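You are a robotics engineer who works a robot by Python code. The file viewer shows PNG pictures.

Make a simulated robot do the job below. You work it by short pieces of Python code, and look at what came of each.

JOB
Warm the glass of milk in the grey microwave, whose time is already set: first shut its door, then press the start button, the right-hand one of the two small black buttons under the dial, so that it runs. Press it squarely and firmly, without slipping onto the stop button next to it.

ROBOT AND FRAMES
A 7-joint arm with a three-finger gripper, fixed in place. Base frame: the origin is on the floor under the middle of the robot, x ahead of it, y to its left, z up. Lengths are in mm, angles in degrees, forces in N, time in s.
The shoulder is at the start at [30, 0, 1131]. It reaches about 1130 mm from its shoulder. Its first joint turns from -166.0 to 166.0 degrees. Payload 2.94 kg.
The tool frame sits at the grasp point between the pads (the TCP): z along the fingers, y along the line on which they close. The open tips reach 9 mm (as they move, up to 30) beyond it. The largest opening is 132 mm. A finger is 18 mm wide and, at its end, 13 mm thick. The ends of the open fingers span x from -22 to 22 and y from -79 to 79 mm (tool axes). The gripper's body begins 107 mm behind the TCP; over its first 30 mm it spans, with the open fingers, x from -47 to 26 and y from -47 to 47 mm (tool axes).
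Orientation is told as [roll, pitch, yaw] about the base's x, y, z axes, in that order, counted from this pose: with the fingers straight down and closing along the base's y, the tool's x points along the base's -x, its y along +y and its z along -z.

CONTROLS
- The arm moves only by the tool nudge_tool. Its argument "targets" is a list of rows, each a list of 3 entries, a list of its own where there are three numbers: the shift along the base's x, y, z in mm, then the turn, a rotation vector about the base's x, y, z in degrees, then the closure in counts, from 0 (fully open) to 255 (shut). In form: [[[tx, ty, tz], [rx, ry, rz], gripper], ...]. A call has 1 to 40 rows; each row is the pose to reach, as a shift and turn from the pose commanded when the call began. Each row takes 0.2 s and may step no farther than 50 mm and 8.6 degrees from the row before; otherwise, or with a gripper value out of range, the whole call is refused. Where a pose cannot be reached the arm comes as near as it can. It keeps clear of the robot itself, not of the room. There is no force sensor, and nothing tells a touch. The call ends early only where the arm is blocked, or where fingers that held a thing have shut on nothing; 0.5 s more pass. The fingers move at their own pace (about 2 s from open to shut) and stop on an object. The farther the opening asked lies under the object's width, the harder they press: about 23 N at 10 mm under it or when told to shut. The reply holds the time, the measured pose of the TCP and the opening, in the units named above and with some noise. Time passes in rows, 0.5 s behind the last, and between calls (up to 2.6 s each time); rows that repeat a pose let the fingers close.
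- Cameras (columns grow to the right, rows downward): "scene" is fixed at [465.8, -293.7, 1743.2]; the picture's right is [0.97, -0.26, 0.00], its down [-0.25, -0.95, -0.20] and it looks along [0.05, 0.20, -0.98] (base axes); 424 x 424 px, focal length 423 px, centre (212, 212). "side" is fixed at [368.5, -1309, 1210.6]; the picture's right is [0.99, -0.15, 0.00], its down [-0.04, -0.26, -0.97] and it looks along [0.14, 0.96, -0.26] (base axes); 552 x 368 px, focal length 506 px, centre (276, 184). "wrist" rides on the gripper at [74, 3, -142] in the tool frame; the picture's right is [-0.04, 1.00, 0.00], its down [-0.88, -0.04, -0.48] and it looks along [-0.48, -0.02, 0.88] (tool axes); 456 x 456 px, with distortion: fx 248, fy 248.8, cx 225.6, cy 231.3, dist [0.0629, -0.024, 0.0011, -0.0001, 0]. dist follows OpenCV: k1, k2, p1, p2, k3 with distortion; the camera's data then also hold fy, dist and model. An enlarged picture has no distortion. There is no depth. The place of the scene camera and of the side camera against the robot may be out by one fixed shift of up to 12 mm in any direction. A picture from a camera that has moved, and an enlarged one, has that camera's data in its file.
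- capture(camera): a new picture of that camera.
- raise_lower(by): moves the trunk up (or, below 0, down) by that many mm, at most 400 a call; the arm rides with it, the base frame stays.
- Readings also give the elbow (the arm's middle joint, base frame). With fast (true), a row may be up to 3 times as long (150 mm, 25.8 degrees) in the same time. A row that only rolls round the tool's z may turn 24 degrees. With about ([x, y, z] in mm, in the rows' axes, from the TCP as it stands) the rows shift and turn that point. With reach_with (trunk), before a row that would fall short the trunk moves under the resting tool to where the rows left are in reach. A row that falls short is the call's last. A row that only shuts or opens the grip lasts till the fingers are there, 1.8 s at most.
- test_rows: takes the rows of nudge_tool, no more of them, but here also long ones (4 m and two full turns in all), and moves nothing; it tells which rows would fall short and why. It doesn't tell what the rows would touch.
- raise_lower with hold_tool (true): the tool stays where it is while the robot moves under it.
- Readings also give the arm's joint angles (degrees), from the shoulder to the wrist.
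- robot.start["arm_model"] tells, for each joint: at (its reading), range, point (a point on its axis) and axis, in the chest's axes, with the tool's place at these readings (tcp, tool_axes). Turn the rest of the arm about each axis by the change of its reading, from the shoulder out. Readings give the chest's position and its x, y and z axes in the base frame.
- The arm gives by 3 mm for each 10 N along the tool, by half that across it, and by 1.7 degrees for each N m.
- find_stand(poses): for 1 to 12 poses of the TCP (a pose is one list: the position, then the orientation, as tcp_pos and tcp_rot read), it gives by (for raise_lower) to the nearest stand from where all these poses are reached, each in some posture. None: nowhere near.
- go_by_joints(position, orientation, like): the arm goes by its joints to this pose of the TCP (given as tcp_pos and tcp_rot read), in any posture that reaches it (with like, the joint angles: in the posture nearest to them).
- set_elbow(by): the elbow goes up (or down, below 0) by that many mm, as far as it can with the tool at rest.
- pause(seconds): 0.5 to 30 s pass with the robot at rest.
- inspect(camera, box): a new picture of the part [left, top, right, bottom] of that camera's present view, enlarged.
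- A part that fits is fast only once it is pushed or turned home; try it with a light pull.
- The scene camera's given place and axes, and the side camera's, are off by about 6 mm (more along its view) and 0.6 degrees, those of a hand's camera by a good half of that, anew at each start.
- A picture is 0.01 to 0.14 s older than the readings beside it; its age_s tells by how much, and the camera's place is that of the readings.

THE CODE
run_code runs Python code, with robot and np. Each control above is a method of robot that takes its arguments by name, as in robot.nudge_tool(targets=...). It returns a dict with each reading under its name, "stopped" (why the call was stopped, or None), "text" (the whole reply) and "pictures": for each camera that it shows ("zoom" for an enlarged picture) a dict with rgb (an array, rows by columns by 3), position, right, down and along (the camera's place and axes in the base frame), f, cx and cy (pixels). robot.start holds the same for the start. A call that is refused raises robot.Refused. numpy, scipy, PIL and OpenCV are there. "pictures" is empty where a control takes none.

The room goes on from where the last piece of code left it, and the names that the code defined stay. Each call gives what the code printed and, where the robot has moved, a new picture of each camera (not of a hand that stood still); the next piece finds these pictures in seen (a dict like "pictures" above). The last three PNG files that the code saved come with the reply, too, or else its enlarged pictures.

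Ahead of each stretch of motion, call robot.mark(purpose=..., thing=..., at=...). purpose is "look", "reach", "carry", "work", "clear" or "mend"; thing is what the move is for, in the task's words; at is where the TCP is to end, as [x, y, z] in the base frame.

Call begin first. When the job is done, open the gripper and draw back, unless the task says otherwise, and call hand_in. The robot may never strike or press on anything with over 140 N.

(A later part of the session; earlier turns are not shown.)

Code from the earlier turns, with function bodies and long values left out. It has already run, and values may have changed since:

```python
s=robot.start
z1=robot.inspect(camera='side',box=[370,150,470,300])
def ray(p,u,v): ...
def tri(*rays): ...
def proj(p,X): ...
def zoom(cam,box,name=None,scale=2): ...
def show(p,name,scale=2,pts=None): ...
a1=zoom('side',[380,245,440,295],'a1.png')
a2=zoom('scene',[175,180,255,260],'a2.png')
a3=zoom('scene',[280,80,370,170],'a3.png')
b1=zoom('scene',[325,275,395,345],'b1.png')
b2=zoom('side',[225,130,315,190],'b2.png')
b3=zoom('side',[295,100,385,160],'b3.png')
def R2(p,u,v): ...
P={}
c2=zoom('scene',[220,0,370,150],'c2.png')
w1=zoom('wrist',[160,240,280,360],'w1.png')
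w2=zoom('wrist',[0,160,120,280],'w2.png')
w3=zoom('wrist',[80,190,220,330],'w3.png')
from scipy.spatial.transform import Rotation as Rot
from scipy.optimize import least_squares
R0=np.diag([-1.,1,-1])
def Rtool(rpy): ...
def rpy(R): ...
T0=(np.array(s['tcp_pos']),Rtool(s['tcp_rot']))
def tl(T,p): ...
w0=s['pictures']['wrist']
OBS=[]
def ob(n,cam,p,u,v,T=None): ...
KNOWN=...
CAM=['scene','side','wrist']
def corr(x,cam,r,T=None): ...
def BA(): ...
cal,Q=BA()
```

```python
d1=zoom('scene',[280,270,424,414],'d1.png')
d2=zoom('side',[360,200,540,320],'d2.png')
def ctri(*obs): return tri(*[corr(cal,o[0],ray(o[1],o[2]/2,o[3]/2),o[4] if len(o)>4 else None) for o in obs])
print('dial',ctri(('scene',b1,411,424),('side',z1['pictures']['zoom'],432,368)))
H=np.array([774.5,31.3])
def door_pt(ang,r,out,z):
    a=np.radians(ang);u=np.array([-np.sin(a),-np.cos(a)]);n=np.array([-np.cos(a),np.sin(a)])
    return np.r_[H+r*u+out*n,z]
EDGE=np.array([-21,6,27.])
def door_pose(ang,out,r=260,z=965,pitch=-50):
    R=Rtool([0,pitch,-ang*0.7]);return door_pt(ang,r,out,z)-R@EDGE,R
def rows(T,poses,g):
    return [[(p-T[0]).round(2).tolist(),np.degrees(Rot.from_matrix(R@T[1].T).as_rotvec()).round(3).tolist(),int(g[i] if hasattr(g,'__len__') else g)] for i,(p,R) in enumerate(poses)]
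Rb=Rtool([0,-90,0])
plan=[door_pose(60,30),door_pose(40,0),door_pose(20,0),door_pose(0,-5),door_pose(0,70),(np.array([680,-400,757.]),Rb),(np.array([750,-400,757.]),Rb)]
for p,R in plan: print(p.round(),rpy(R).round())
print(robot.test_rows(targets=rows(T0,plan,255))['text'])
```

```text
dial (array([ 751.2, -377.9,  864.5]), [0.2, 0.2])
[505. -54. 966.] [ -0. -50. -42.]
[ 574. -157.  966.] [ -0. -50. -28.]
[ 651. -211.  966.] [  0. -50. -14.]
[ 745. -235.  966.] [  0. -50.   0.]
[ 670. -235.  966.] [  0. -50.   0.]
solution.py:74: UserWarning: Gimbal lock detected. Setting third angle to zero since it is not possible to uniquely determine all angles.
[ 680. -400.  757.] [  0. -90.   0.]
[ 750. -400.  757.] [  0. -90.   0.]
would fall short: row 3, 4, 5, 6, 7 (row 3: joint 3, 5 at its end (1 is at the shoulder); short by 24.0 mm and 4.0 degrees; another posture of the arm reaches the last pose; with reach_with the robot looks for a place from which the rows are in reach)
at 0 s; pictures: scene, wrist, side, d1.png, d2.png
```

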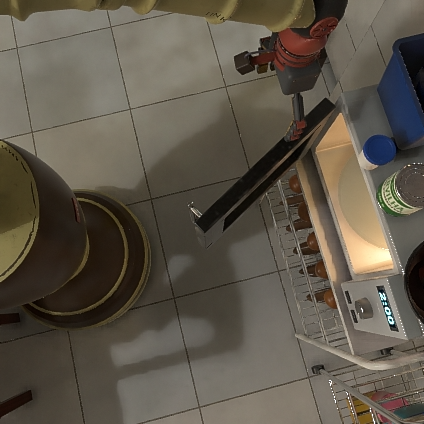

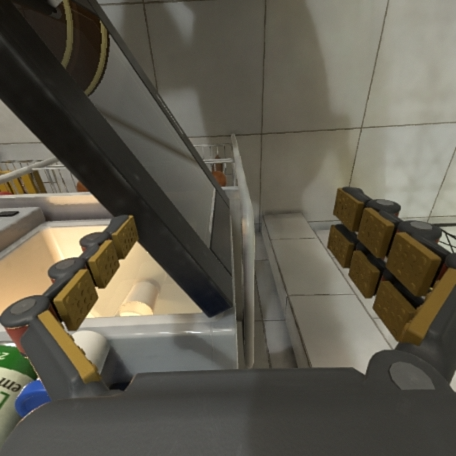

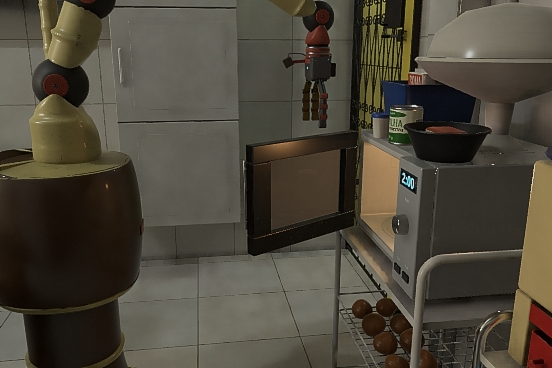

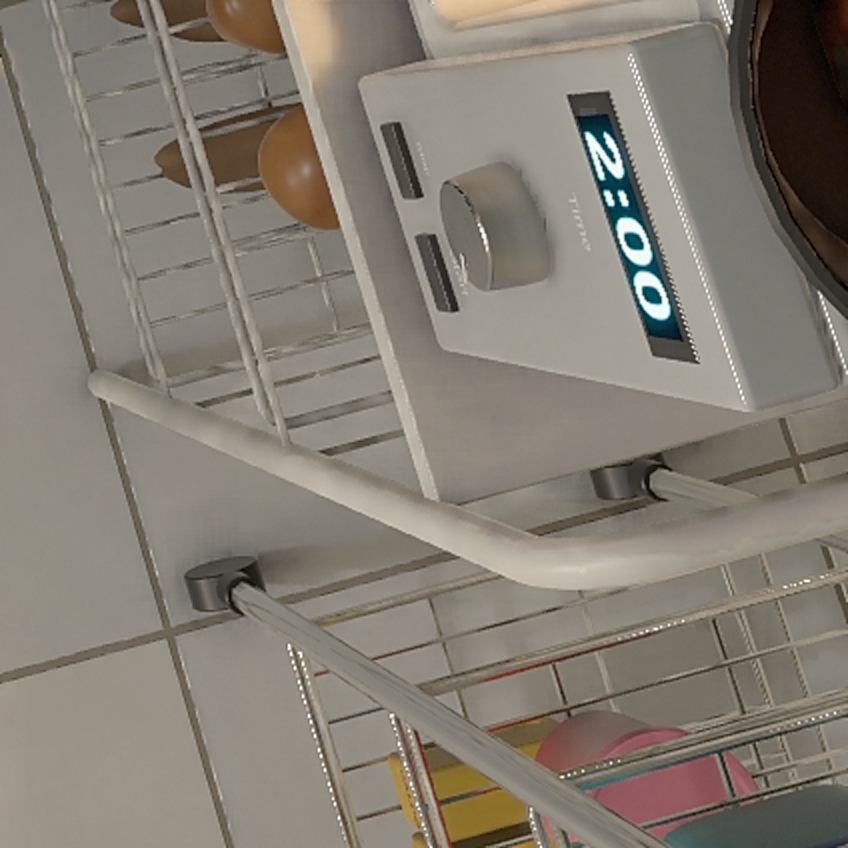

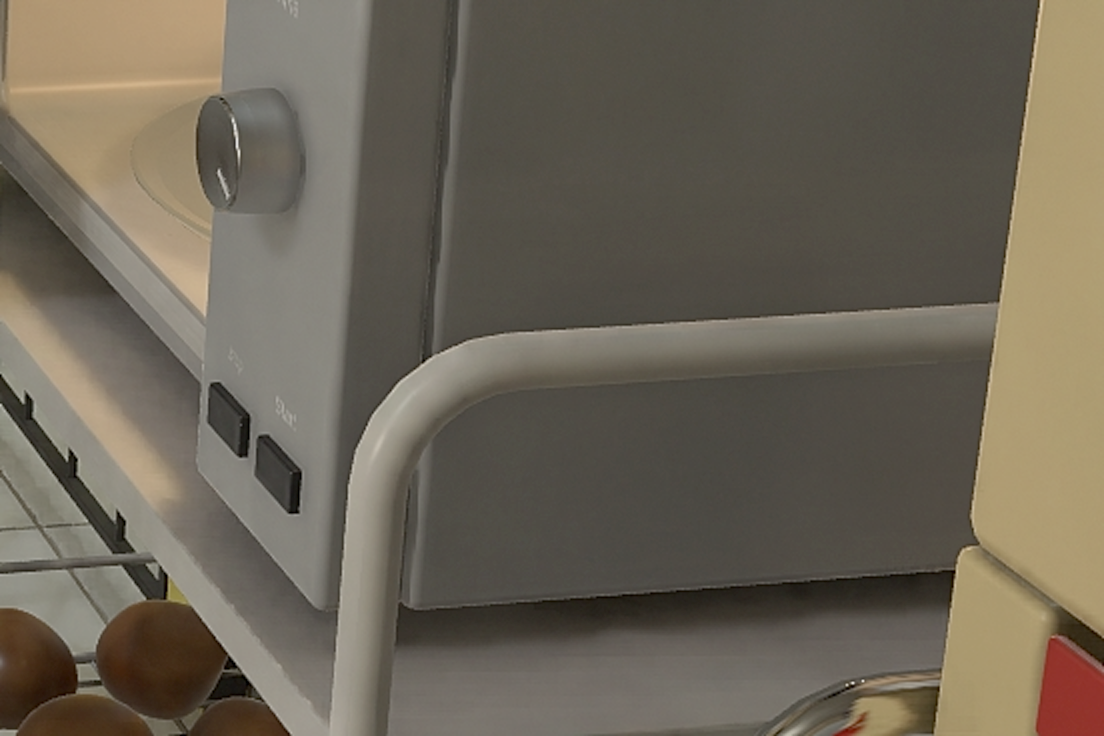

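```python
import warnings; warnings.filterwarnings('ignore')
AM=s['arm_model'];q0=np.array(AM['at']);RNG=np.array(AM['range'])
CP=np.array(s['chest position']);CA=np.array(s['chest axes']).T
def fk(q,cp=CP):
    R=np.eye(3);t=np.zeros(3);ax=[];pt=[]
    for i in range(7):
        a=R@np.array(AM['axis'][i]);p=R@np.array(AM['point'][i])+t
        ax.append(CA@a);pt.append(cp+CA@p)
        Ri=Rot.from_rotvec(a/np.linalg.norm(a)*np.radians(q[i]-q0[i])).as_matrix()
        R=Ri@R;t=Ri@(t-p)+p
    return cp+CA@(R@np.array(AM['tcp'])+t),CA@R@np.array(AM['tool_axes']).T,np.array(ax),np.array(pt)
def ik(q,p,R,null=0.):
    q=q.copy()
    for k in range(60):
        pc,Rc,ax,pt=fk(q)
        e=np.r_[(p-pc)/300,Rot.from_matrix(R@Rc.T).as_rotvec()]
        J=np.vstack([np.cross(ax,pc-pt).T/300,ax.T])
        Jp=J.T@np.linalg.inv(J@J.T+1e-3*np.eye(6))
        dq=Jp@e+null*(np.eye(7)-Jp@J)@np.radians(q0-q)
        q=np.clip(q+np.degrees(dq)*.7,RNG[:,0],RNG[:,1])
    return q
from scipy.interpolate import PchipInterpolator
def sm(t): return t*t*(3-2*t)
def door_pose(ang,out,r=250,z=970,pitch=-60,k=0.5):
    R=Rtool([0,pitch,-ang*k]);return door_pt(ang,r,out,z)-R@EDGE,R
pe,Re=door_pose(60,45)
print(pe)
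keys=np.array([[*T0[0],0,0],[630,42,1025,-20,3],[555,25,1005,-45,0],[*pe,-60,-30]])
f=PchipInterpolator([0,.3,.62,1],keys)
reach=[(f(t)[:3],Rtool([0,*f(t)[3:]])) for t in np.linspace(0,1,15)[1:]]
push=[door_pose(a,0) for a in np.linspace(60,0,13)]
tob=[door_pose(0,70),(np.array([670,-320,860.]),Rtool([0,-75,0])),(np.array([680,-400,757.]),Rb),(np.array([750,-400,757.]),Rb)]
for null in (0,.05):
    q=q0.copy()
    for p,R in reach+push+tob:
        q=ik(q,p,R,null);print(p.round(),q.round(),fk(q)[3][5].round())
    print()
r=robot.test_rows(targets=rows(T0,reach+push+tob,255));print(r['text'],r.keys())
```

```text
[503.15038231 -42.9836663  965.31346652]
[ 669.   38. 1024.] [-3. 19. 22. 82. -0. 52.  2.] [ 648.   38. 1291.]
[ 658.   40. 1025.] [-4. 14. 24. 87. -0. 45.  2.] [ 615.   39. 1289.]
[ 646.   42. 1025.] [-4.  9. 26. 92. -0. 38.  2.] [ 581.   38. 1285.]
[ 633.   42. 1025.] [-4.  5. 29. 97. -1. 30.  2.] [ 546.   37. 1278.]
[ 618.   41. 1024.] [ -4.   0.  31. 103.  -2.  22.   3.] [ 507.   36. 1268.]
[ 600.   38. 1020.] [ -4.  -5.  34. 109.  -5.  12.   6.] [ 464.   33. 1251.]
[ 582.   34. 1015.] [ -4. -16.  47. 108. -20.   5.  22.] [ 422.   29. 1230.]
[ 565.   29. 1009.] [ -4. -37.  73.  98. -32.   4.  34.] [ 385.   26. 1208.]
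[ 551.   23. 1003.] [ -4. -54.  90.  94. -37.   6.  40.] [ 358.   25. 1189.]
[539.  15. 997.] [ -5. -65.  95.  95. -68.   7.  73.] [ 336.   27. 1193.]
[528.   3. 990.] [  -7.  -65.   95.  100. -106.   12.  116.] [ 318.   34. 1168.]
[518. -10. 982.] [  -9.  -62.   95.  103. -115.   22.  131.] [ 303.   45. 1133.]
[510. -26. 974.] [ -12.  -59.   95.  103. -112.   31.  135.] [ 298.   59. 1115.]
[503. -43. 965.] [ -15.  -54.   95.  102. -107.   40.  138.] [ 302.   73. 1099.]
[526. -82. 965.] [  -7.  -51.   95.   98. -116.   35.  141.] [ 325.   34. 1099.]
[ 537. -102.  965.] [  -1.  -50.   95.   98. -126.   31.  146.] [ 331.    5. 1099.]
[ 550. -121.  965.] [   4.  -48.   95.   96. -138.   27.  152.] [ 339.  -22. 1099.]
[ 564. -138.  965.] [   9.  -45.   95.   93. -151.   25.  160.] [ 350.  -49. 1099.]
[ 580. -154.  965.] [  13.  -42.   95.   89. -164.   23.  168.] [ 362.  -75. 1099.]
[ 597. -169.  965.] [  16.  -54.   95.   83. -164.   15.  172.] [ 380. -103. 1211.]
[ 615. -182.  965.] [ 19. -47.  95.  81. -11. -17.   9.] [ 389. -122. 1175.]
[ 634. -194.  965.] [ 21. -32.  95.  76. -22. -20.  16.] [ 408. -144. 1099.]
[ 655. -204.  965.] [ 22. -25.  91.  73. -31. -22.  23.] [ 426. -163. 1099.]
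[ 675. -212.  965.] [ 24. -18.  87.  71. -38. -23.  28.] [ 445. -181. 1099.]
[ 697. -218.  965.] [ 24. -12.  83.  69. -45. -24.  32.] [ 466. -198. 1099.]
[ 719. -222.  965.] [ 25.  -7.  78.  67. -50. -25.  36.] [ 487. -212. 1099.]
[ 741. -225.  965.] [ 25.  -1.  74.  65. -56. -26.  40.] [ 509. -225. 1099.]
[ 671. -225.  965.] [ 29. -12.  79.  74. -56. -30.  36.] [ 439. -225. 1099.]
[ 670. -320.  860.] [ 40.  11.  90.  49. -51. -54.  24.] [ 411. -320.  929.]
[ 680. -400.  757.] [ 46.  50.  79.  22. -50. -71.  22.] [ 412. -400.  757.]
[ 750. -400.  757.] [ 42.  58.  71.  17. -47. -65.  24.] [ 482. -400.  757.]

[ 669.   38. 1024.] [-3. 19. 22. 82. -0. 52.  2.] [ 648.   38. 1291.]
[ 658.   40. 1025.] [-4. 14. 24. 87. -0. 45.  2.] [ 615.   39. 1289.]
[ 646.   42. 1025.] [-4. 10. 26. 92. -0. 38.  2.] [ 581.   38. 1285.]
[ 633.   42. 1025.] [-4.  5. 28. 98. -1. 30.  2.] [ 546.   37. 1278.]
[ 618.   41. 1024.] [ -4.   0.  31. 103.  -2.  22.   3.] [ 507.   36. 1268.]
[ 600.   38. 1020.] [ -4.  -5.  34. 109.  -5.  12.   6.] [ 464.   33. 1251.]
[ 582.   34. 1015.] [ -4. -18.  51. 105. -15.   6.  17.] [ 422.   29. 1230.]
[ 565.   29. 1009.] [ -4. -40.  77.  96. -23.   6.  25.] [ 385.   26. 1208.]
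[ 551.   23. 1003.] [ -4. -57.  93.  92. -29.   7.  32.] [ 358.   24. 1189.]
[539.  15. 997.] [ -5. -71.  95.  94. -49.   8.  54.] [ 330.   26. 1233.]
[528.   3. 990.] [ -7. -82.  95. 100. -72.  13.  81.] [ 295.   32. 1248.]
[518. -10. 982.] [ -9. -78.  95. 102. -96.  20. 110.] [ 295.   44. 1213.]
[510. -26. 974.] [ -12.  -65.   95.  102. -107.   30.  129.] [ 303.   60. 1153.]
[503. -43. 965.] [ -15.  -56.   95.  101. -105.   39.  136.] [ 307.   74. 1117.]
[526. -82. 965.] [  -7.  -55.   95.   97. -113.   34.  138.] [ 332.   35. 1126.]
[ 537. -102.  965.] [  -1.  -55.   95.   96. -122.   29.  141.] [ 340.    6. 1136.]
[ 550. -121.  965.] [   4.  -54.   95.   94. -134.   25.  147.] [ 349.  -23. 1140.]
[ 564. -138.  965.] [   9.  -49.   95.   92. -148.   23.  157.] [ 357.  -50. 1123.]
[ 580. -154.  965.] [  13.  -30.   82.   97. -164.   29.  172.] [ 362.  -74. 1099.]
[ 597. -169.  965.] [  16.  -52.   95.   82. -164.   15.  172.] [ 383. -103. 1200.]
[ 615. -182.  965.] [ 19. -17.  72.  96.  -6. -31.   4.] [ 391. -122. 1099.]
[ 634. -194.  965.] [ 21.  -2.  54. 103. -12. -36.   6.] [ 408. -144. 1099.]
[ 655. -204.  965.] [ 22.   4.  49. 103. -19. -36.   9.] [ 426. -163. 1099.]
[ 675. -212.  965.] [ 24.   8.  45. 101. -24. -36.  12.] [ 445. -181. 1099.]
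[ 697. -218.  965.] [ 24.  12.  41.  99. -30. -35.  15.] [ 466. -198. 1099.]
[ 719. -222.  965.] [ 25.  17.  37.  98. -35. -35.  19.] [ 487. -212. 1099.]
[ 741. -225.  965.] [ 25.  21.  33.  96. -41. -34.  22.] [ 509. -225. 1099.]
[ 671. -225.  965.] [ 29.  14.  37. 104. -41. -39.  19.] [ 439. -225. 1099.]
[ 670. -320.  860.] [ 40.  33.  47.  85. -44. -64.  11.] [ 411. -320.  929.]
[ 680. -400.  757.] [ 46.  61.  43.  61. -47. -79.  11.] [ 412. -400.  757.]
[ 750. -400.  757.] [ 42.  67.  37.  55. -44. -74.  15.] [ 482. -400.  757.]

would fall short: row 20, 21, 22, 23, 24, 25, 26, 27, 28, 29, 30, 31 (row 20: joint 3, 5 at its end (1 is at the shoulder); short by 19.0 mm and 3.0 degrees; another posture of the arm reaches the last pose; with reach_with the robot looks for a place from which the rows are in reach) dict_keys(['stopped', 'text', 'would fall short', 'pictures'])
at 0 s; pictures: scene, wrist, side
```

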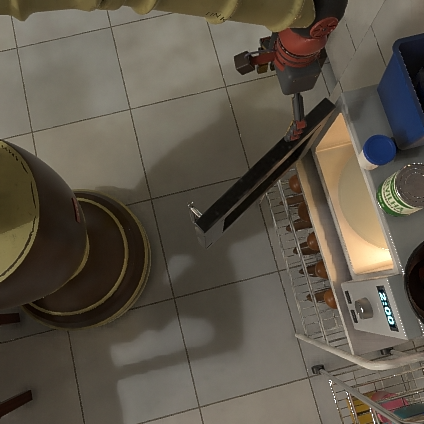

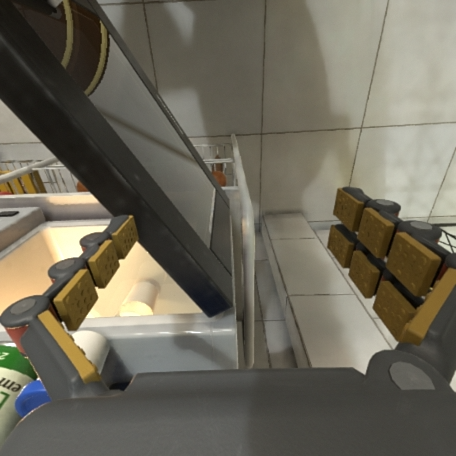

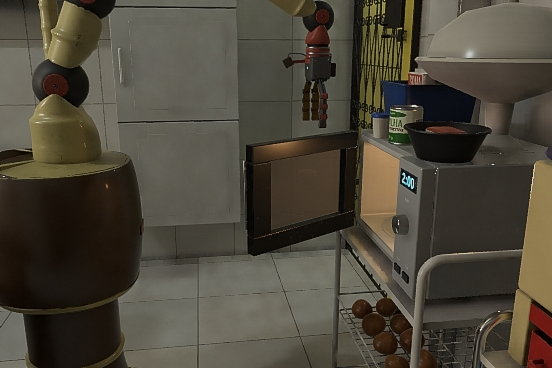

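```python
J1=fk(q0)[3][0][:2]
az0=np.degrees(np.arctan2(*(T0[0][:2]-J1)[::-1]));print(az0)
def Rz(a): return Rot.from_euler('z',a,degrees=True).as_matrix()
def Ry(a): return Rot.from_euler('y',a,degrees=True).as_matrix()
TC=(T0[0].copy(),Rtool([0,0,0]))   # commanded pose
pe,Re=door_pose(60,40)
fp=PchipInterpolator([0,.28,.6,1],np.array([T0[0],[628,33,1031],[548,14,1008],pe]))
fpitch=PchipInterpolator([0,.28,.6,1],[0,-24,-52,-60])
reach=[]
for t in np.linspace(0,1,16)[1:]:
    p=fp(t);az=np.degrees(np.arctan2(*(p[:2]-J1)[::-1]))-az0+3.0
    w=sm(np.clip((t-.52)/.48,0,1))
    reach.append((p,Rz(az*(1-w)-30*w)@Ry(float(fpitch(t)))@Rz(-3*(1-t))@R0))
for null in (0,):
    q=q0.copy();F0=fk(q0)
    for p,R in reach+push+tob:
        q=ik(q,p-TC[0]+F0[0],R@TC[1].T@F0[1],null);print(p.round(),q.round(),fk(q)[3][5].round())
r=robot.test_rows(targets=rows(TC,reach+push+tob,255));print(r['text'])
def steps(T,poses):
    L=[T]+poses
    return [(round(float(np.linalg.norm(b[0]-a[0])),1),round(float(np.degrees(Rot.from_matrix(b[1]@a[1].T).magnitude())),1)) for a,b in zip(L,L[1:])]
print(steps(TC,reach))
```

```text
3.0261251074592885
[ 668.   34. 1027.] [-3. 17. 23. 84. -0. 51.  3.] [ 636.   32. 1298.]
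[ 656.   34. 1029.] [-3. 11. 25. 90. -0. 42.  3.] [ 598.   31. 1296.]
[ 644.   34. 1031.] [-3.  6. 27. 95.  0. 34.  2.] [ 560.   29. 1291.]
[ 631.   33. 1031.] [ -3.   1.  30. 101.   0.  25.   2.] [ 521.   27. 1282.]
[ 615.   32. 1030.] [ -3.  -4.  32. 106.   0.  16.   2.] [ 480.   24. 1268.]
[ 597.   29. 1026.] [ -3.  -9.  36. 112.   0.   5.   2.] [ 435.   20. 1247.]
[ 578.   25. 1021.] [ -2. -13.  39. 118.  -0.  -7.   2.] [ 391.   16. 1221.]
[ 561.   20. 1014.] [ -2. -16.  43. 122.   0. -17.   1.] [ 355.   12. 1196.]
[ 548.   14. 1008.] [ -3. -18.  45. 125.   7. -25.  -3.] [ 332.   16. 1176.]
[ 538.    7. 1002.] [ -6. -18.  46. 126.  19. -30.  -9.] [ 317.   30. 1162.]
[529.  -1. 996.] [-10. -16.  47. 127.  32. -37. -13.] [ 307.   47. 1149.]
[521. -11. 989.] [-13. -14.  47. 128.  42. -43. -14.] [ 302.   63. 1135.]
[514. -22. 981.] [-15. -12.  48. 127.  49. -47. -14.] [ 300.   74. 1123.]
[509. -34. 974.] [-16. -10.  49. 126.  52. -50. -14.] [ 300.   76. 1112.]
[506. -47. 965.] [-14. -10.  50. 126.  51. -51. -12.] [ 300.   68. 1103.]
[526. -82. 965.] [ -7.  -9.  51. 123.  43. -49. -12.] [ 320.   34. 1103.]
[ 537. -102.  965.] [ -1. -10.  52. 122.  34. -47. -10.] [ 326.    5. 1103.]
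[ 550. -121.  965.] [  4. -10.  53. 120.  26. -45.  -8.] [ 334.  -23. 1103.]
[ 564. -138.  965.] [  9.  -9.  53. 118.  17. -43.  -6.] [ 345.  -50. 1103.]
[ 580. -154.  965.] [ 13.  -8.  53. 115.   9. -41.  -3.] [ 357.  -76. 1103.]
[ 597. -169.  965.] [ 16.  -6.  53. 112.   1. -40.  -1.] [ 371. -100. 1103.]
[ 615. -182.  965.] [ 19.  -3.  52. 109.  -6. -38.   3.] [ 386. -123. 1103.]
[ 634. -194.  965.] [ 21.  -1.  51. 106. -13. -37.   6.] [ 403. -144. 1103.]
[ 655. -204.  965.] [ 23.   2.  50. 103. -19. -36.   9.] [ 421. -164. 1103.]
[ 675. -212.  965.] [ 24.   6.  48. 100. -25. -35.  13.] [ 440. -182. 1103.]
[ 697. -218.  965.] [ 25.   9.  46.  97. -31. -35.  17.] [ 461. -198. 1103.]
[ 719. -222.  965.] [ 25.  12.  44.  94. -37. -34.  20.] [ 482. -213. 1103.]
[ 741. -225.  965.] [ 26.  16.  41.  91. -43. -34.  24.] [ 504. -226. 1103.]
[ 671. -225.  965.] [ 29.   9.  45. 100. -43. -38.  21.] [ 434. -226. 1103.]
[ 670. -320.  860.] [ 41.  29.  53.  82. -45. -63.  12.] [ 406. -321.  933.]
[ 680. -400.  757.] [ 47.  58.  49.  56. -48. -79.  13.] [ 408. -401.  760.]
[ 750. -400.  757.] [ 42.  63.  44.  49. -44. -73.  16.] [ 478. -401.  760.]
every row is in reach
[(11.1, 5.7), (11.7, 5.7), (12.4, 5.7), (13.3, 5.8), (15.4, 6.2), (18.9, 6.9), (20.2, 6.8), (19.1, 5.7), (15.4, 4.5), (13.3, 5.5), (14.0, 6.7), (14.6, 6.7), (15.0, 5.7), (15.4, 3.8), (15.9, 1.3)]
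at 0 s; pictures: scene, wrist, side
```

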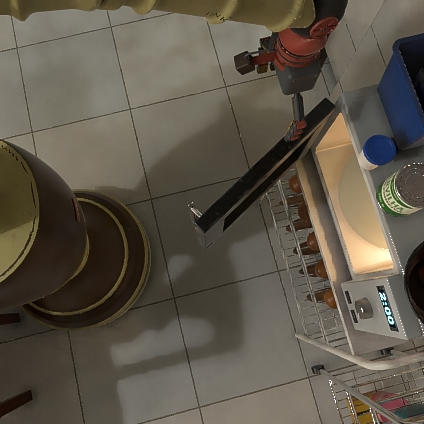

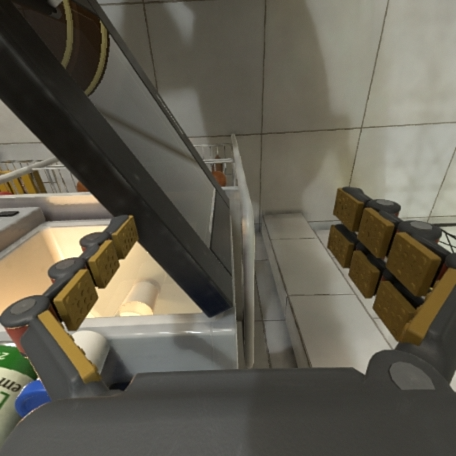

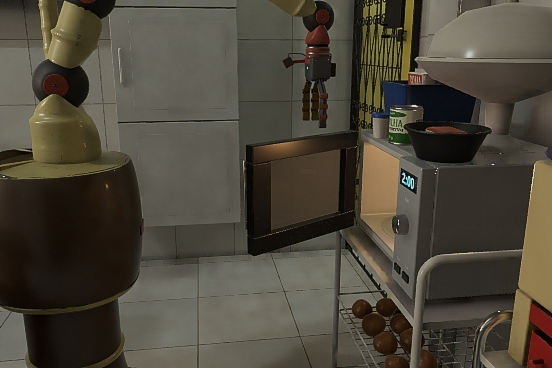

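```python
def go(poses,g=255):
    global TC,last,TM
    last=robot.nudge_tool(targets=rows(TC,poses,g))
    TC=poses[-1];TM=(np.array(last['tcp_pos']),Rtool(last['tcp_rot']))
    print(last['text']);print('cmd',TC[0].round(1),rpy(TC[1]).round(1))
    return last
robot.mark(purpose='reach',thing='microwave door',at=pe.round().tolist())
r1=go(reach);T1=TM
e1=zoom('scene',[140,90,280,230],'e1.png')
e2=zoom('side',[180,90,300,170],'e2.png')
e3=zoom('wrist',[120,130,340,350],'e3.png')
```

```text
time_s: 3.5
tcp_pos: [504.9, -47.1, 964.6]
tcp_rot: [0.4, -59.7, -30.1]
finger_gap: 0.0
joint angles: [-13.8, -9.4, 50.2, 125.5, 50.3, -50.5, -11.8]
elbow: [167.6, 35.9, 1495.3]
joints allow a turn about the tool's z of: [210.0, -170.0]
trunk travel left (down, up): [-195.0, 345.0]
chest position: [3.0, 2.3, 1130.5]
chest axes: [[1.0, 0.0, -0.0028], [0.0, 1.0, -0.0011], [0.0028, 0.0011, 1.0]]
cmd [505.7 -47.3 965.3] [ -0. -60. -30.]
at 4 s; pictures: scene, wrist, side, e1.png, e2.png, e3.png
```

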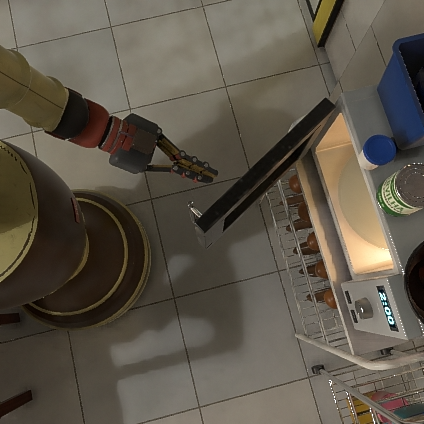

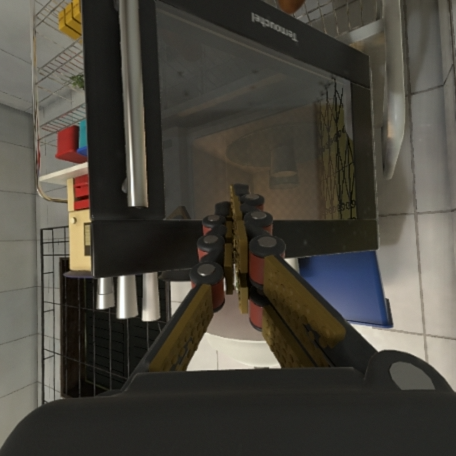

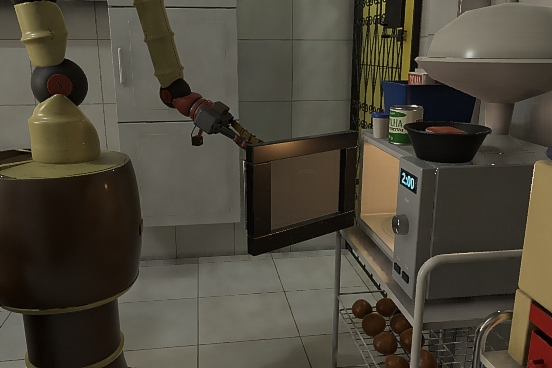

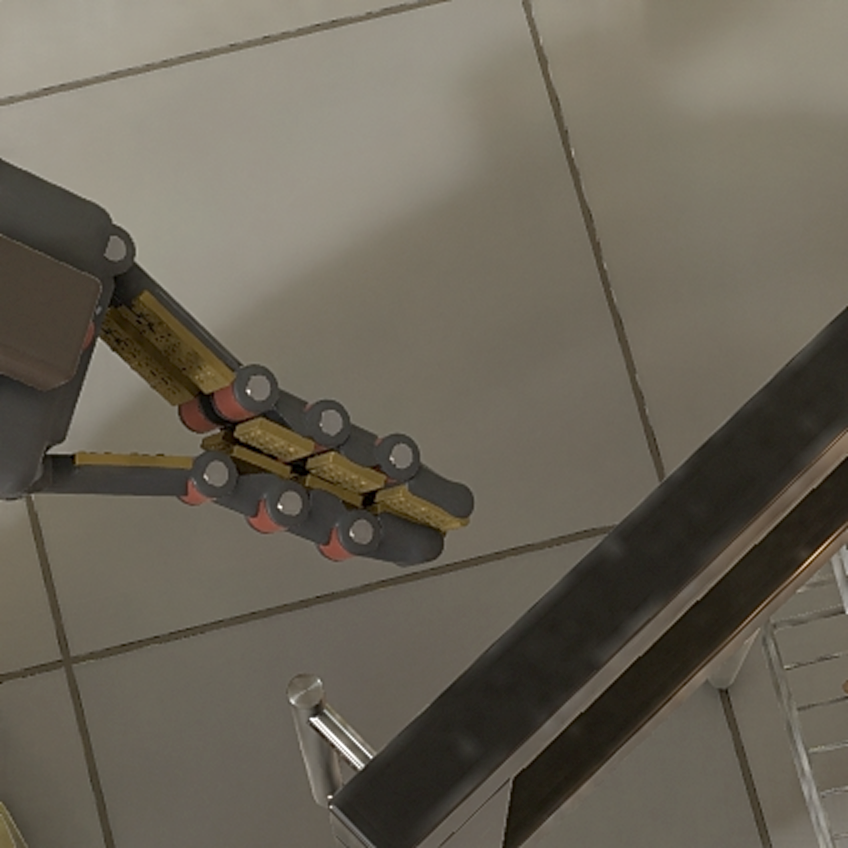

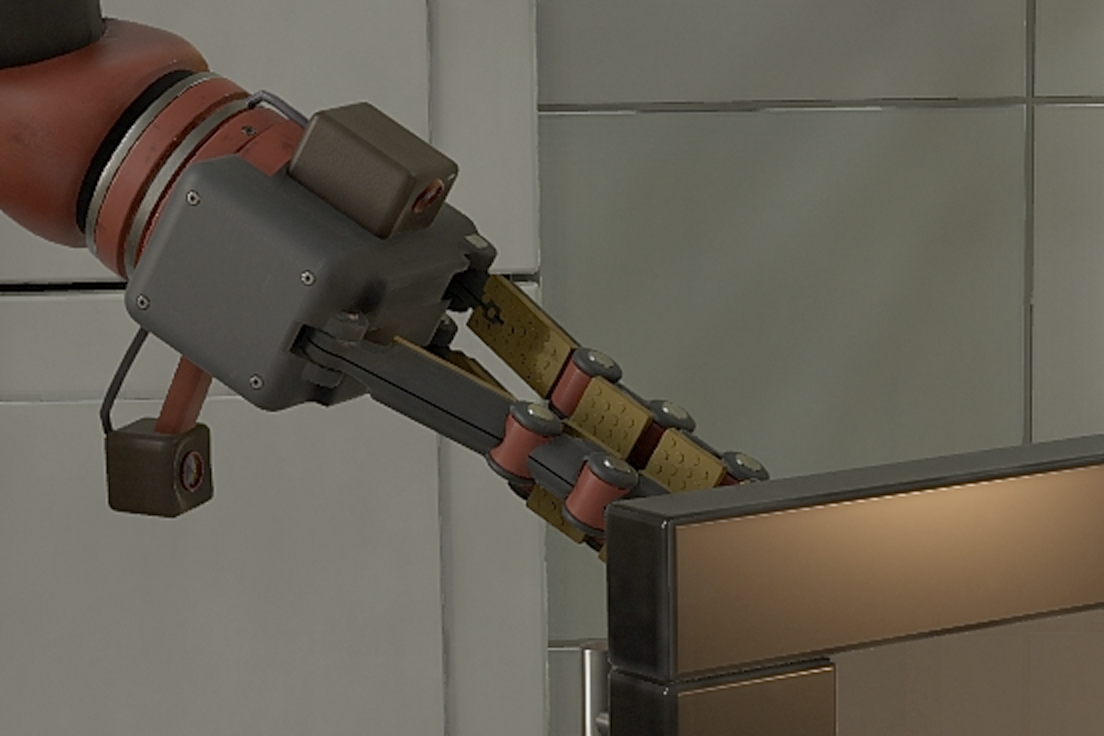

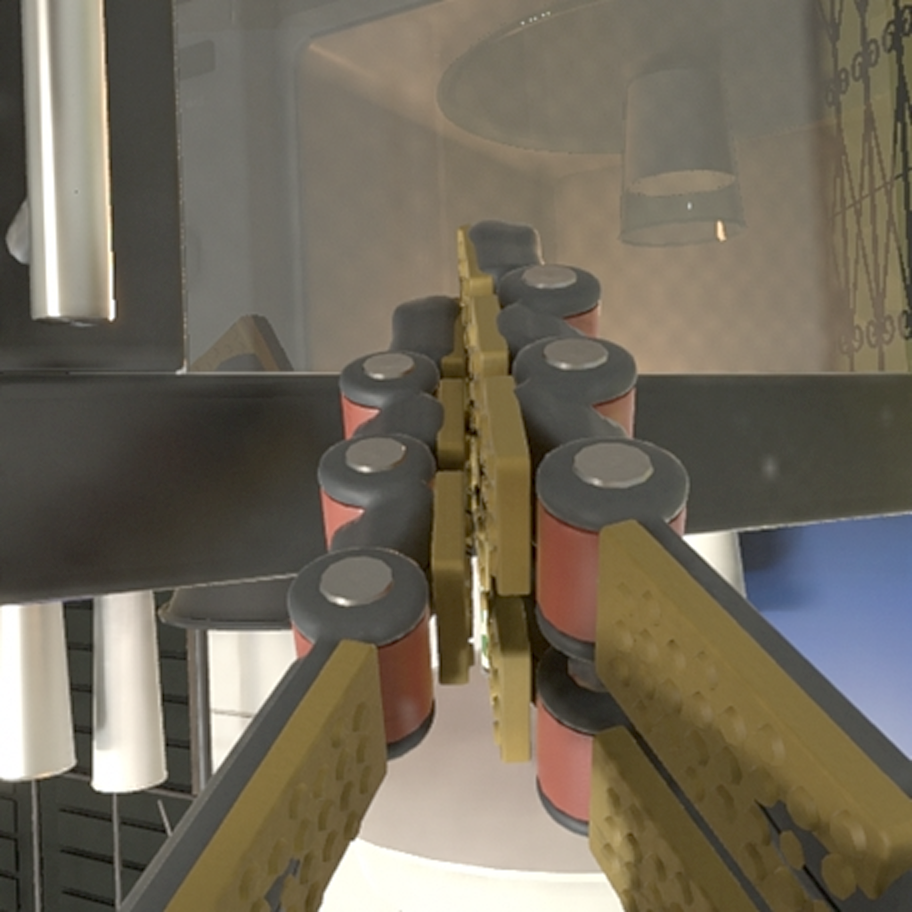

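```python
g1=zoom('wrist',[70,190,170,290],'g1.png')
g2=zoom('wrist',[310,180,410,280],'g2.png')
g3=zoom('scene',[170,145,240,215],'g3.png')
def tool_hit(cam,p,u,v,T,xval):
    o,d=corr(cal,cam,ray(p,u/2,v/2),T);o=T[1].T@(o-T[0]);d=T[1].T@d
    return (o+d*(xval-o[0])/d[0]).round(1)
print(tool_hit('scene',e1,467,526,T1,-22),tool_hit('wrist',e3,459,228,T1,22),tool_hit('wrist',e3,425,296,T1,9))
```

```text
[-22.   -0.3  25.7] [22.  -1.6 19.8] [ 9.  -7.7 23.9]
at 4 s; pictures: g1.png, g2.png, g3.png
```

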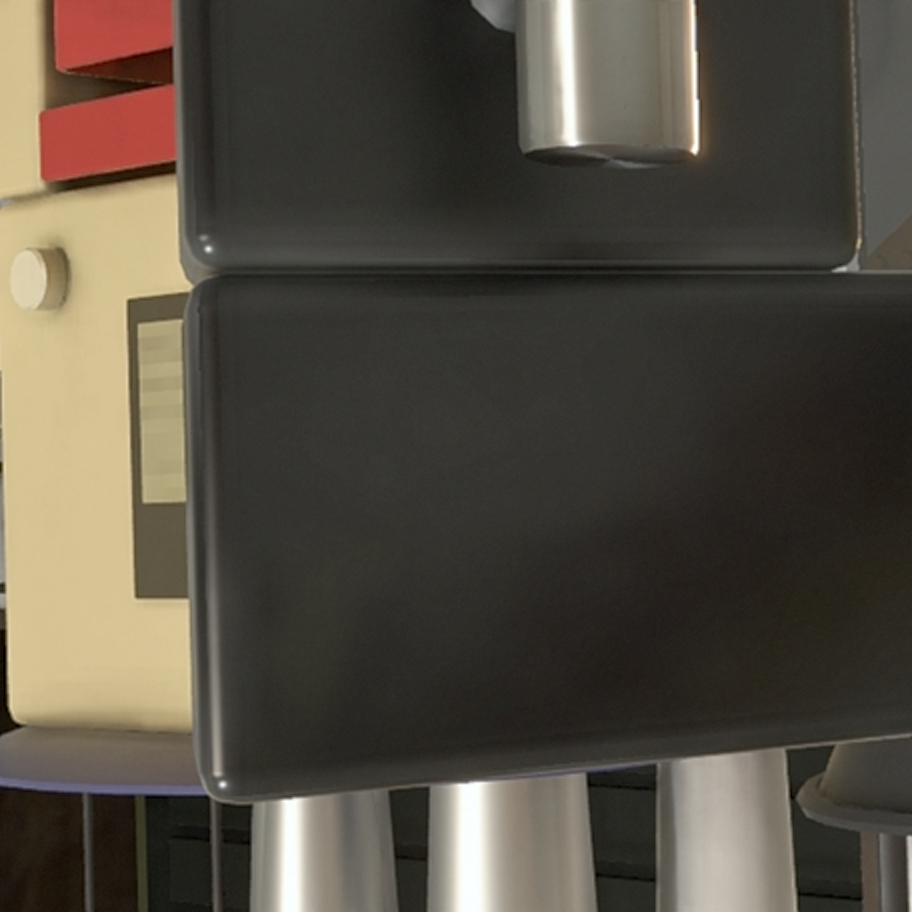

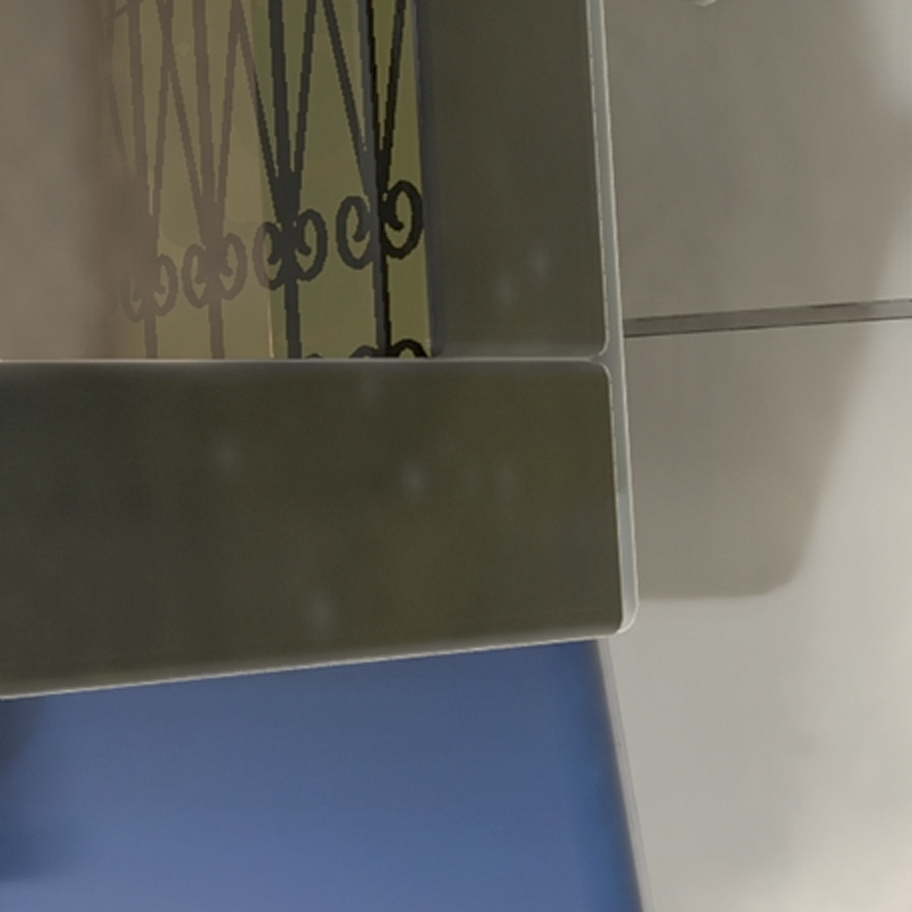

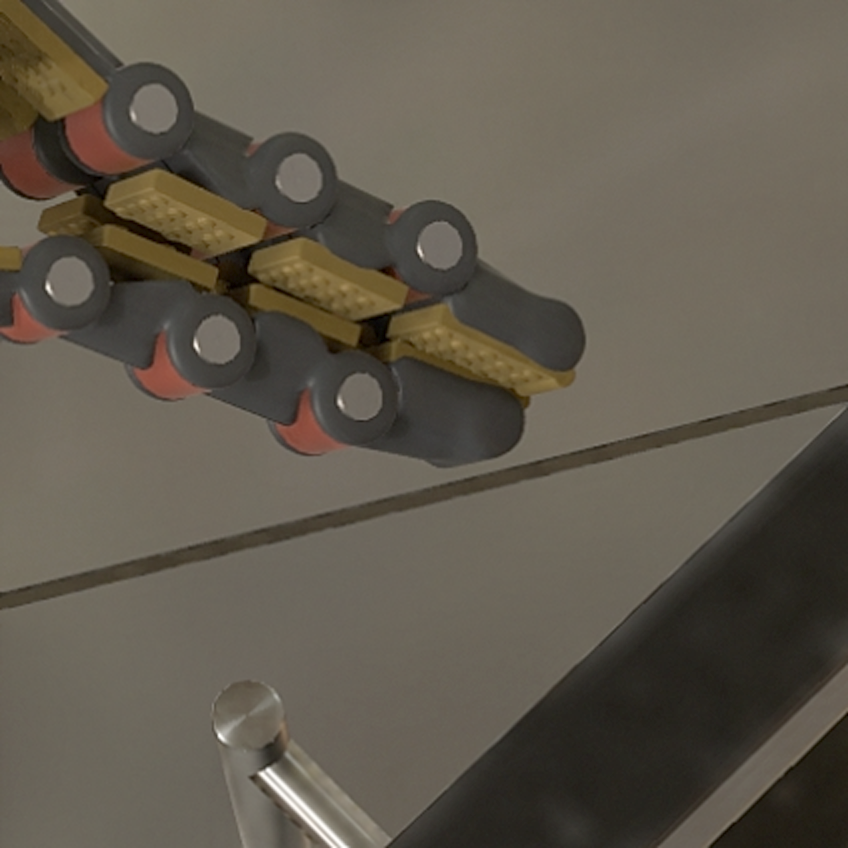

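```python
ob('free_out_top','wrist',g1,207,800,T1);ob('handle_top','wrist',g1,610,157,T1);ob('hinge_out_top','wrist',g2,621,634,T1)
cal,Q=BA()
for n in Q: print(n,Q[n].round(1))
print(tool_hit('scene',g3,571,384,T1,-22),tool_hit('scene',g3,584,345,T1,-22),tool_hit('scene',g3,523,430,T1,-9),tool_hit('wrist',e3,459,228,T1,22),tool_hit('wrist',e3,425,296,T1,9))
```

```text
cost 10.499383468867022 [ 0.94  1.73  1.49  0.28  0.01  0.53 -0.74  0.45  0.   -0.05  0.24  0.05
  2.   -5.89  1.05 -0.21 -0.06 -0.11  0.4   4.27  2.93]
body_corner [805.4  32.2 995.3]
free_in_top [ 483.5 -168.2  995.8]
free_out_top [ 470.  -144.5  995.3]
handle_top [471.3 -98.2 949. ]
hinge_in_top [787.5   8.3 994.5]
hinge_out_top [774.6  31.3 994.4]
panel_BL [ 774.  -323.2  722.8]
start_BL [ 769.1 -384.8  749.4]
start_BR [ 769.  -414.   749.4]
start_TL [ 769.1 -384.1  763.7]
start_TR [ 768.8 -413.8  764.1]
stop_BL [ 769.4 -340.8  749.2]
stop_BR [ 769.3 -369.9  749.1]
stop_TL [ 768.9 -340.7  763.7]
stop_TR [ 769.  -370.2  764. ]
[-22.   -0.4  25.7] [-22.    6.4  26.1] [-9.  -6.5 26.2] [22.  -1.8 20.5] [ 9.  -7.9 24.3]
at 4 s; pictures: none, as the robot has not moved
```

```python
EDGE=np.array([-21,6,26.])
push=[door_pose(60,28),door_pose(60,14),door_pose(60,2)]+[door_pose(a,0) for a in [57.5,54,50,45.5,41,36.5,32,27.5,23,18.5,14.5,11,8,5.5,3.4,1.7,0.4]]+[door_pose(0,-2),door_pose(0,-5)]
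print(steps(TC,push))
t=robot.test_rows(targets=rows(TC,push,255));print(t['text'])
if not t['would fall short']:
    robot.mark(purpose='work',thing='microwave door',at=push[-1][0].round().tolist())
    r2=go(push);T2=TM
    h1=zoom('scene',[310,195,420,305],'h1.png')
    h2=zoom('side',[330,120,450,200],'h2.png')
    show(r2['pictures']['wrist'],'h3.png')
```

```text
[(12.8, 0.0), (14.0, 0.0), (12.0, 0.0), (13.4, 1.3), (15.9, 1.8), (18.2, 2.0), (20.4, 2.3), (20.4, 2.2), (20.3, 2.2), (20.3, 2.3), (20.2, 2.2), (20.2, 2.2), (20.1, 2.3), (17.9, 2.0), (15.6, 1.8), (13.3, 1.5), (11.1, 1.2), (9.3, 1.1), (7.5, 0.8), (5.8, 0.7), (3.8, 0.2), (3.0, 0.0)]
every row is in reach
Traceback (most recent call last):
  File "code13", line 6, in <module>
    if not t['would fall short']:
           ~^^^^^^^^^^^^^^^^^^^^
KeyError: 'would fall short'
at 4 s; pictures: scene, wrist, side
```

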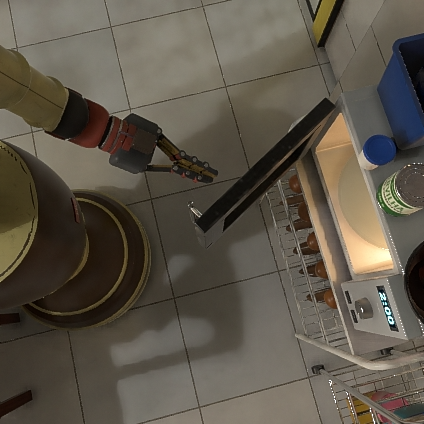

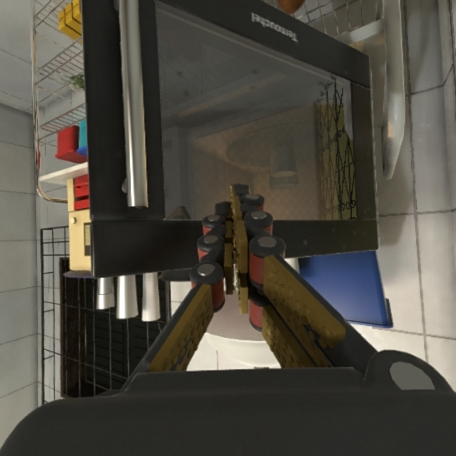

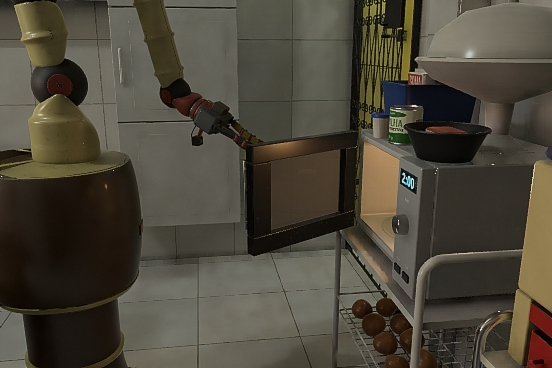

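```python
robot.mark(purpose='work',thing='microwave door',at=push[-1][0].round().tolist())
r2=go(push);T2=TM
h1=zoom('scene',[310,195,420,305],'h1.png')
h2=zoom('side',[330,120,450,200],'h2.png')
show(r2['pictures']['wrist'],'h3.png')
```

```text
time_s: 8.2
tcp_pos: [740.4, -227.0, 964.0]
tcp_rot: [0.4, -59.8, -0.4]
finger_gap: 0.0
joint angles: [25.3, 16.7, 40.5, 91.1, -42.8, -33.1, 24.7]
elbow: [277.0, -117.1, 1433.4]
joints allow a turn about the tool's z of: [150.0, -230.0]
trunk travel left (down, up): [-195.0, 345.0]
chest position: [3.1, -0.8, 1129.8]
chest axes: [[1.0, -0.0002, -0.0027], [0.0002, 1.0, 0.0009], [0.0027, -0.0009, 1.0]]
cmd [ 746.5 -224.7  964.8] [  0. -60.   0.]
Traceback (most recent call last):
  File "code14", line 6, in <module>
    show(r2['pictures']['wrist'],'h3.png')
         ~~~~~~~~~~~~~~^^^^^^^^^
KeyError: 'wrist'
at 8 s; pictures: scene, wrist, side, h1.png, h2.png
```

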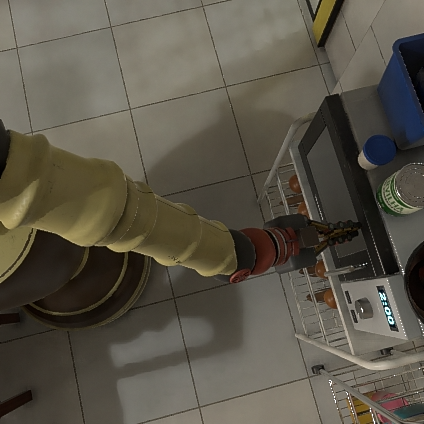

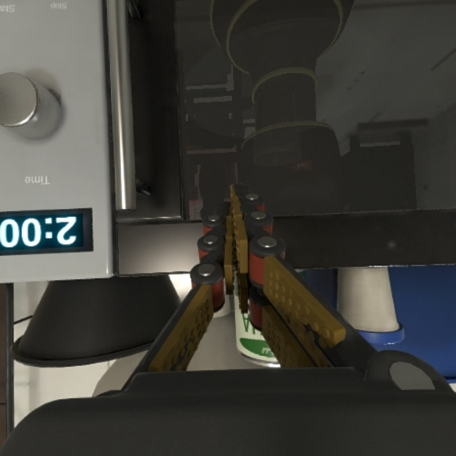

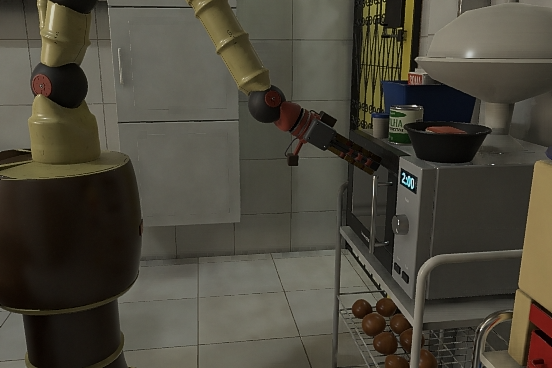

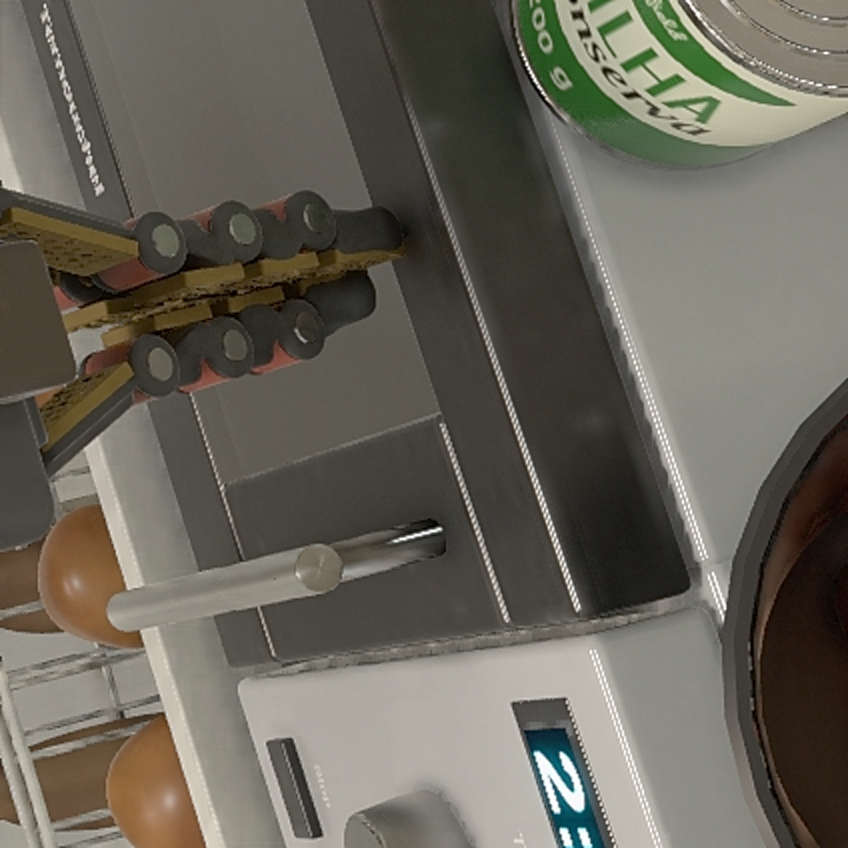

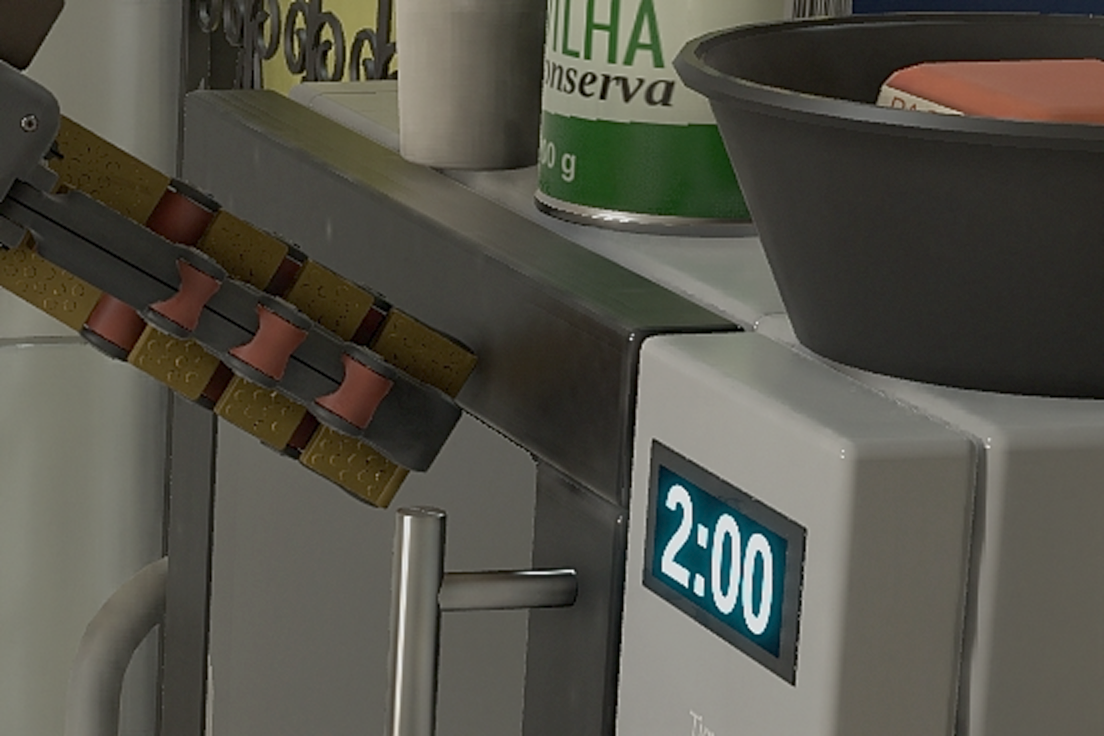

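```python
ht=ctri(('scene',h1,319,567),('side',h2,421,512));print(ht)
a=lambda X:np.degrees(np.arctan2(*(X[:2]-H)[::-1]))
print('turned',a(ht[0])-a(Q['handle_top']),'was open',-90-a(Q['free_out_top']))
B=np.mean([Q['start_'+k] for k in ('TL','TR','BL','BR')],0);print('button',B)
pre=np.array([712,B[1]-1,B[2]+.5])
def bez(Pts,t):
    Pts=[np.array(p,float) for p in Pts]
    while len(Pts)>1: Pts=[(1-t)*a+t*b for a,b in zip(Pts,Pts[1:])]
    return Pts[0]
CPs=[TC[0],[665,-225,972],[650,-300,890],[655,pre[1],pre[2]],pre]
tobtn=[(bez(CPs,t),Rtool([0,-60-30*sm(t),0])) for t in np.linspace(0,1,15)[1:]]
print(steps(TC,tobtn))
pts=np.array([[x,y,z] for x in(-24,0,24) for y in(-19,0,19) for z in (26,0,-30,-60)])
for p,R in tobtn:
    W=p+pts@R.T
    dh=np.hypot(np.linalg.norm(W[:,:2]-ht[0][:2],axis=1),np.maximum(0,np.maximum(W[:,2]-949,765-W[:,2]))).min()-6
    print(p.round(),'handle',round(dh),'maxx',W[:,0].max().round())
print(robot.test_rows(targets=rows(TC,tobtn+[(pre+[45,0,0],Rb),(pre+[-60,0,0],Rb)],255))['text'])
```

```text
(array([ 734.9, -293.8,  947.4]), [0.2, 0.2])
turned 59.92787067987135 was open 60.0012093953967
button [ 769.00187652 -399.17764994  756.65837204]
[(21.4, 0.4), (19.6, 1.2), (20.2, 1.9), (22.4, 2.4), (25.0, 2.8), (27.3, 3.1), (29.0, 3.2), (29.8, 3.2), (29.4, 3.1), (27.9, 2.8), (25.3, 2.4), (21.6, 1.9), (17.6, 1.2), (15.5, 0.4)]
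[ 725. -227.  964.] handle 42 maxx 760.0
[ 708. -233.  959.] handle 36 maxx 742.0
[ 693. -243.  948.] handle 28 maxx 727.0
[ 682. -257.  934.] handle 21 maxx 716.0
[ 674. -272.  916.] handle 22 maxx 707.0
[ 668. -289.  896.] handle 29 maxx 700.0
[ 665. -308.  874.] handle 33 maxx 696.0
[ 664. -327.  851.] handle 37 maxx 695.0
[ 666. -345.  828.] handle 45 maxx 695.0
[ 670. -362.  806.] handle 56 maxx 698.0
[ 676. -377.  787.] handle 66 maxx 704.0
[ 685. -389.  771.] handle 74 maxx 712.0
[ 697. -397.  761.] handle 79 maxx 723.0
[ 712. -400.  757.] handle 81 maxx 738.0
every row is in reach
at 8 s; pictures: scene, wrist, side
```

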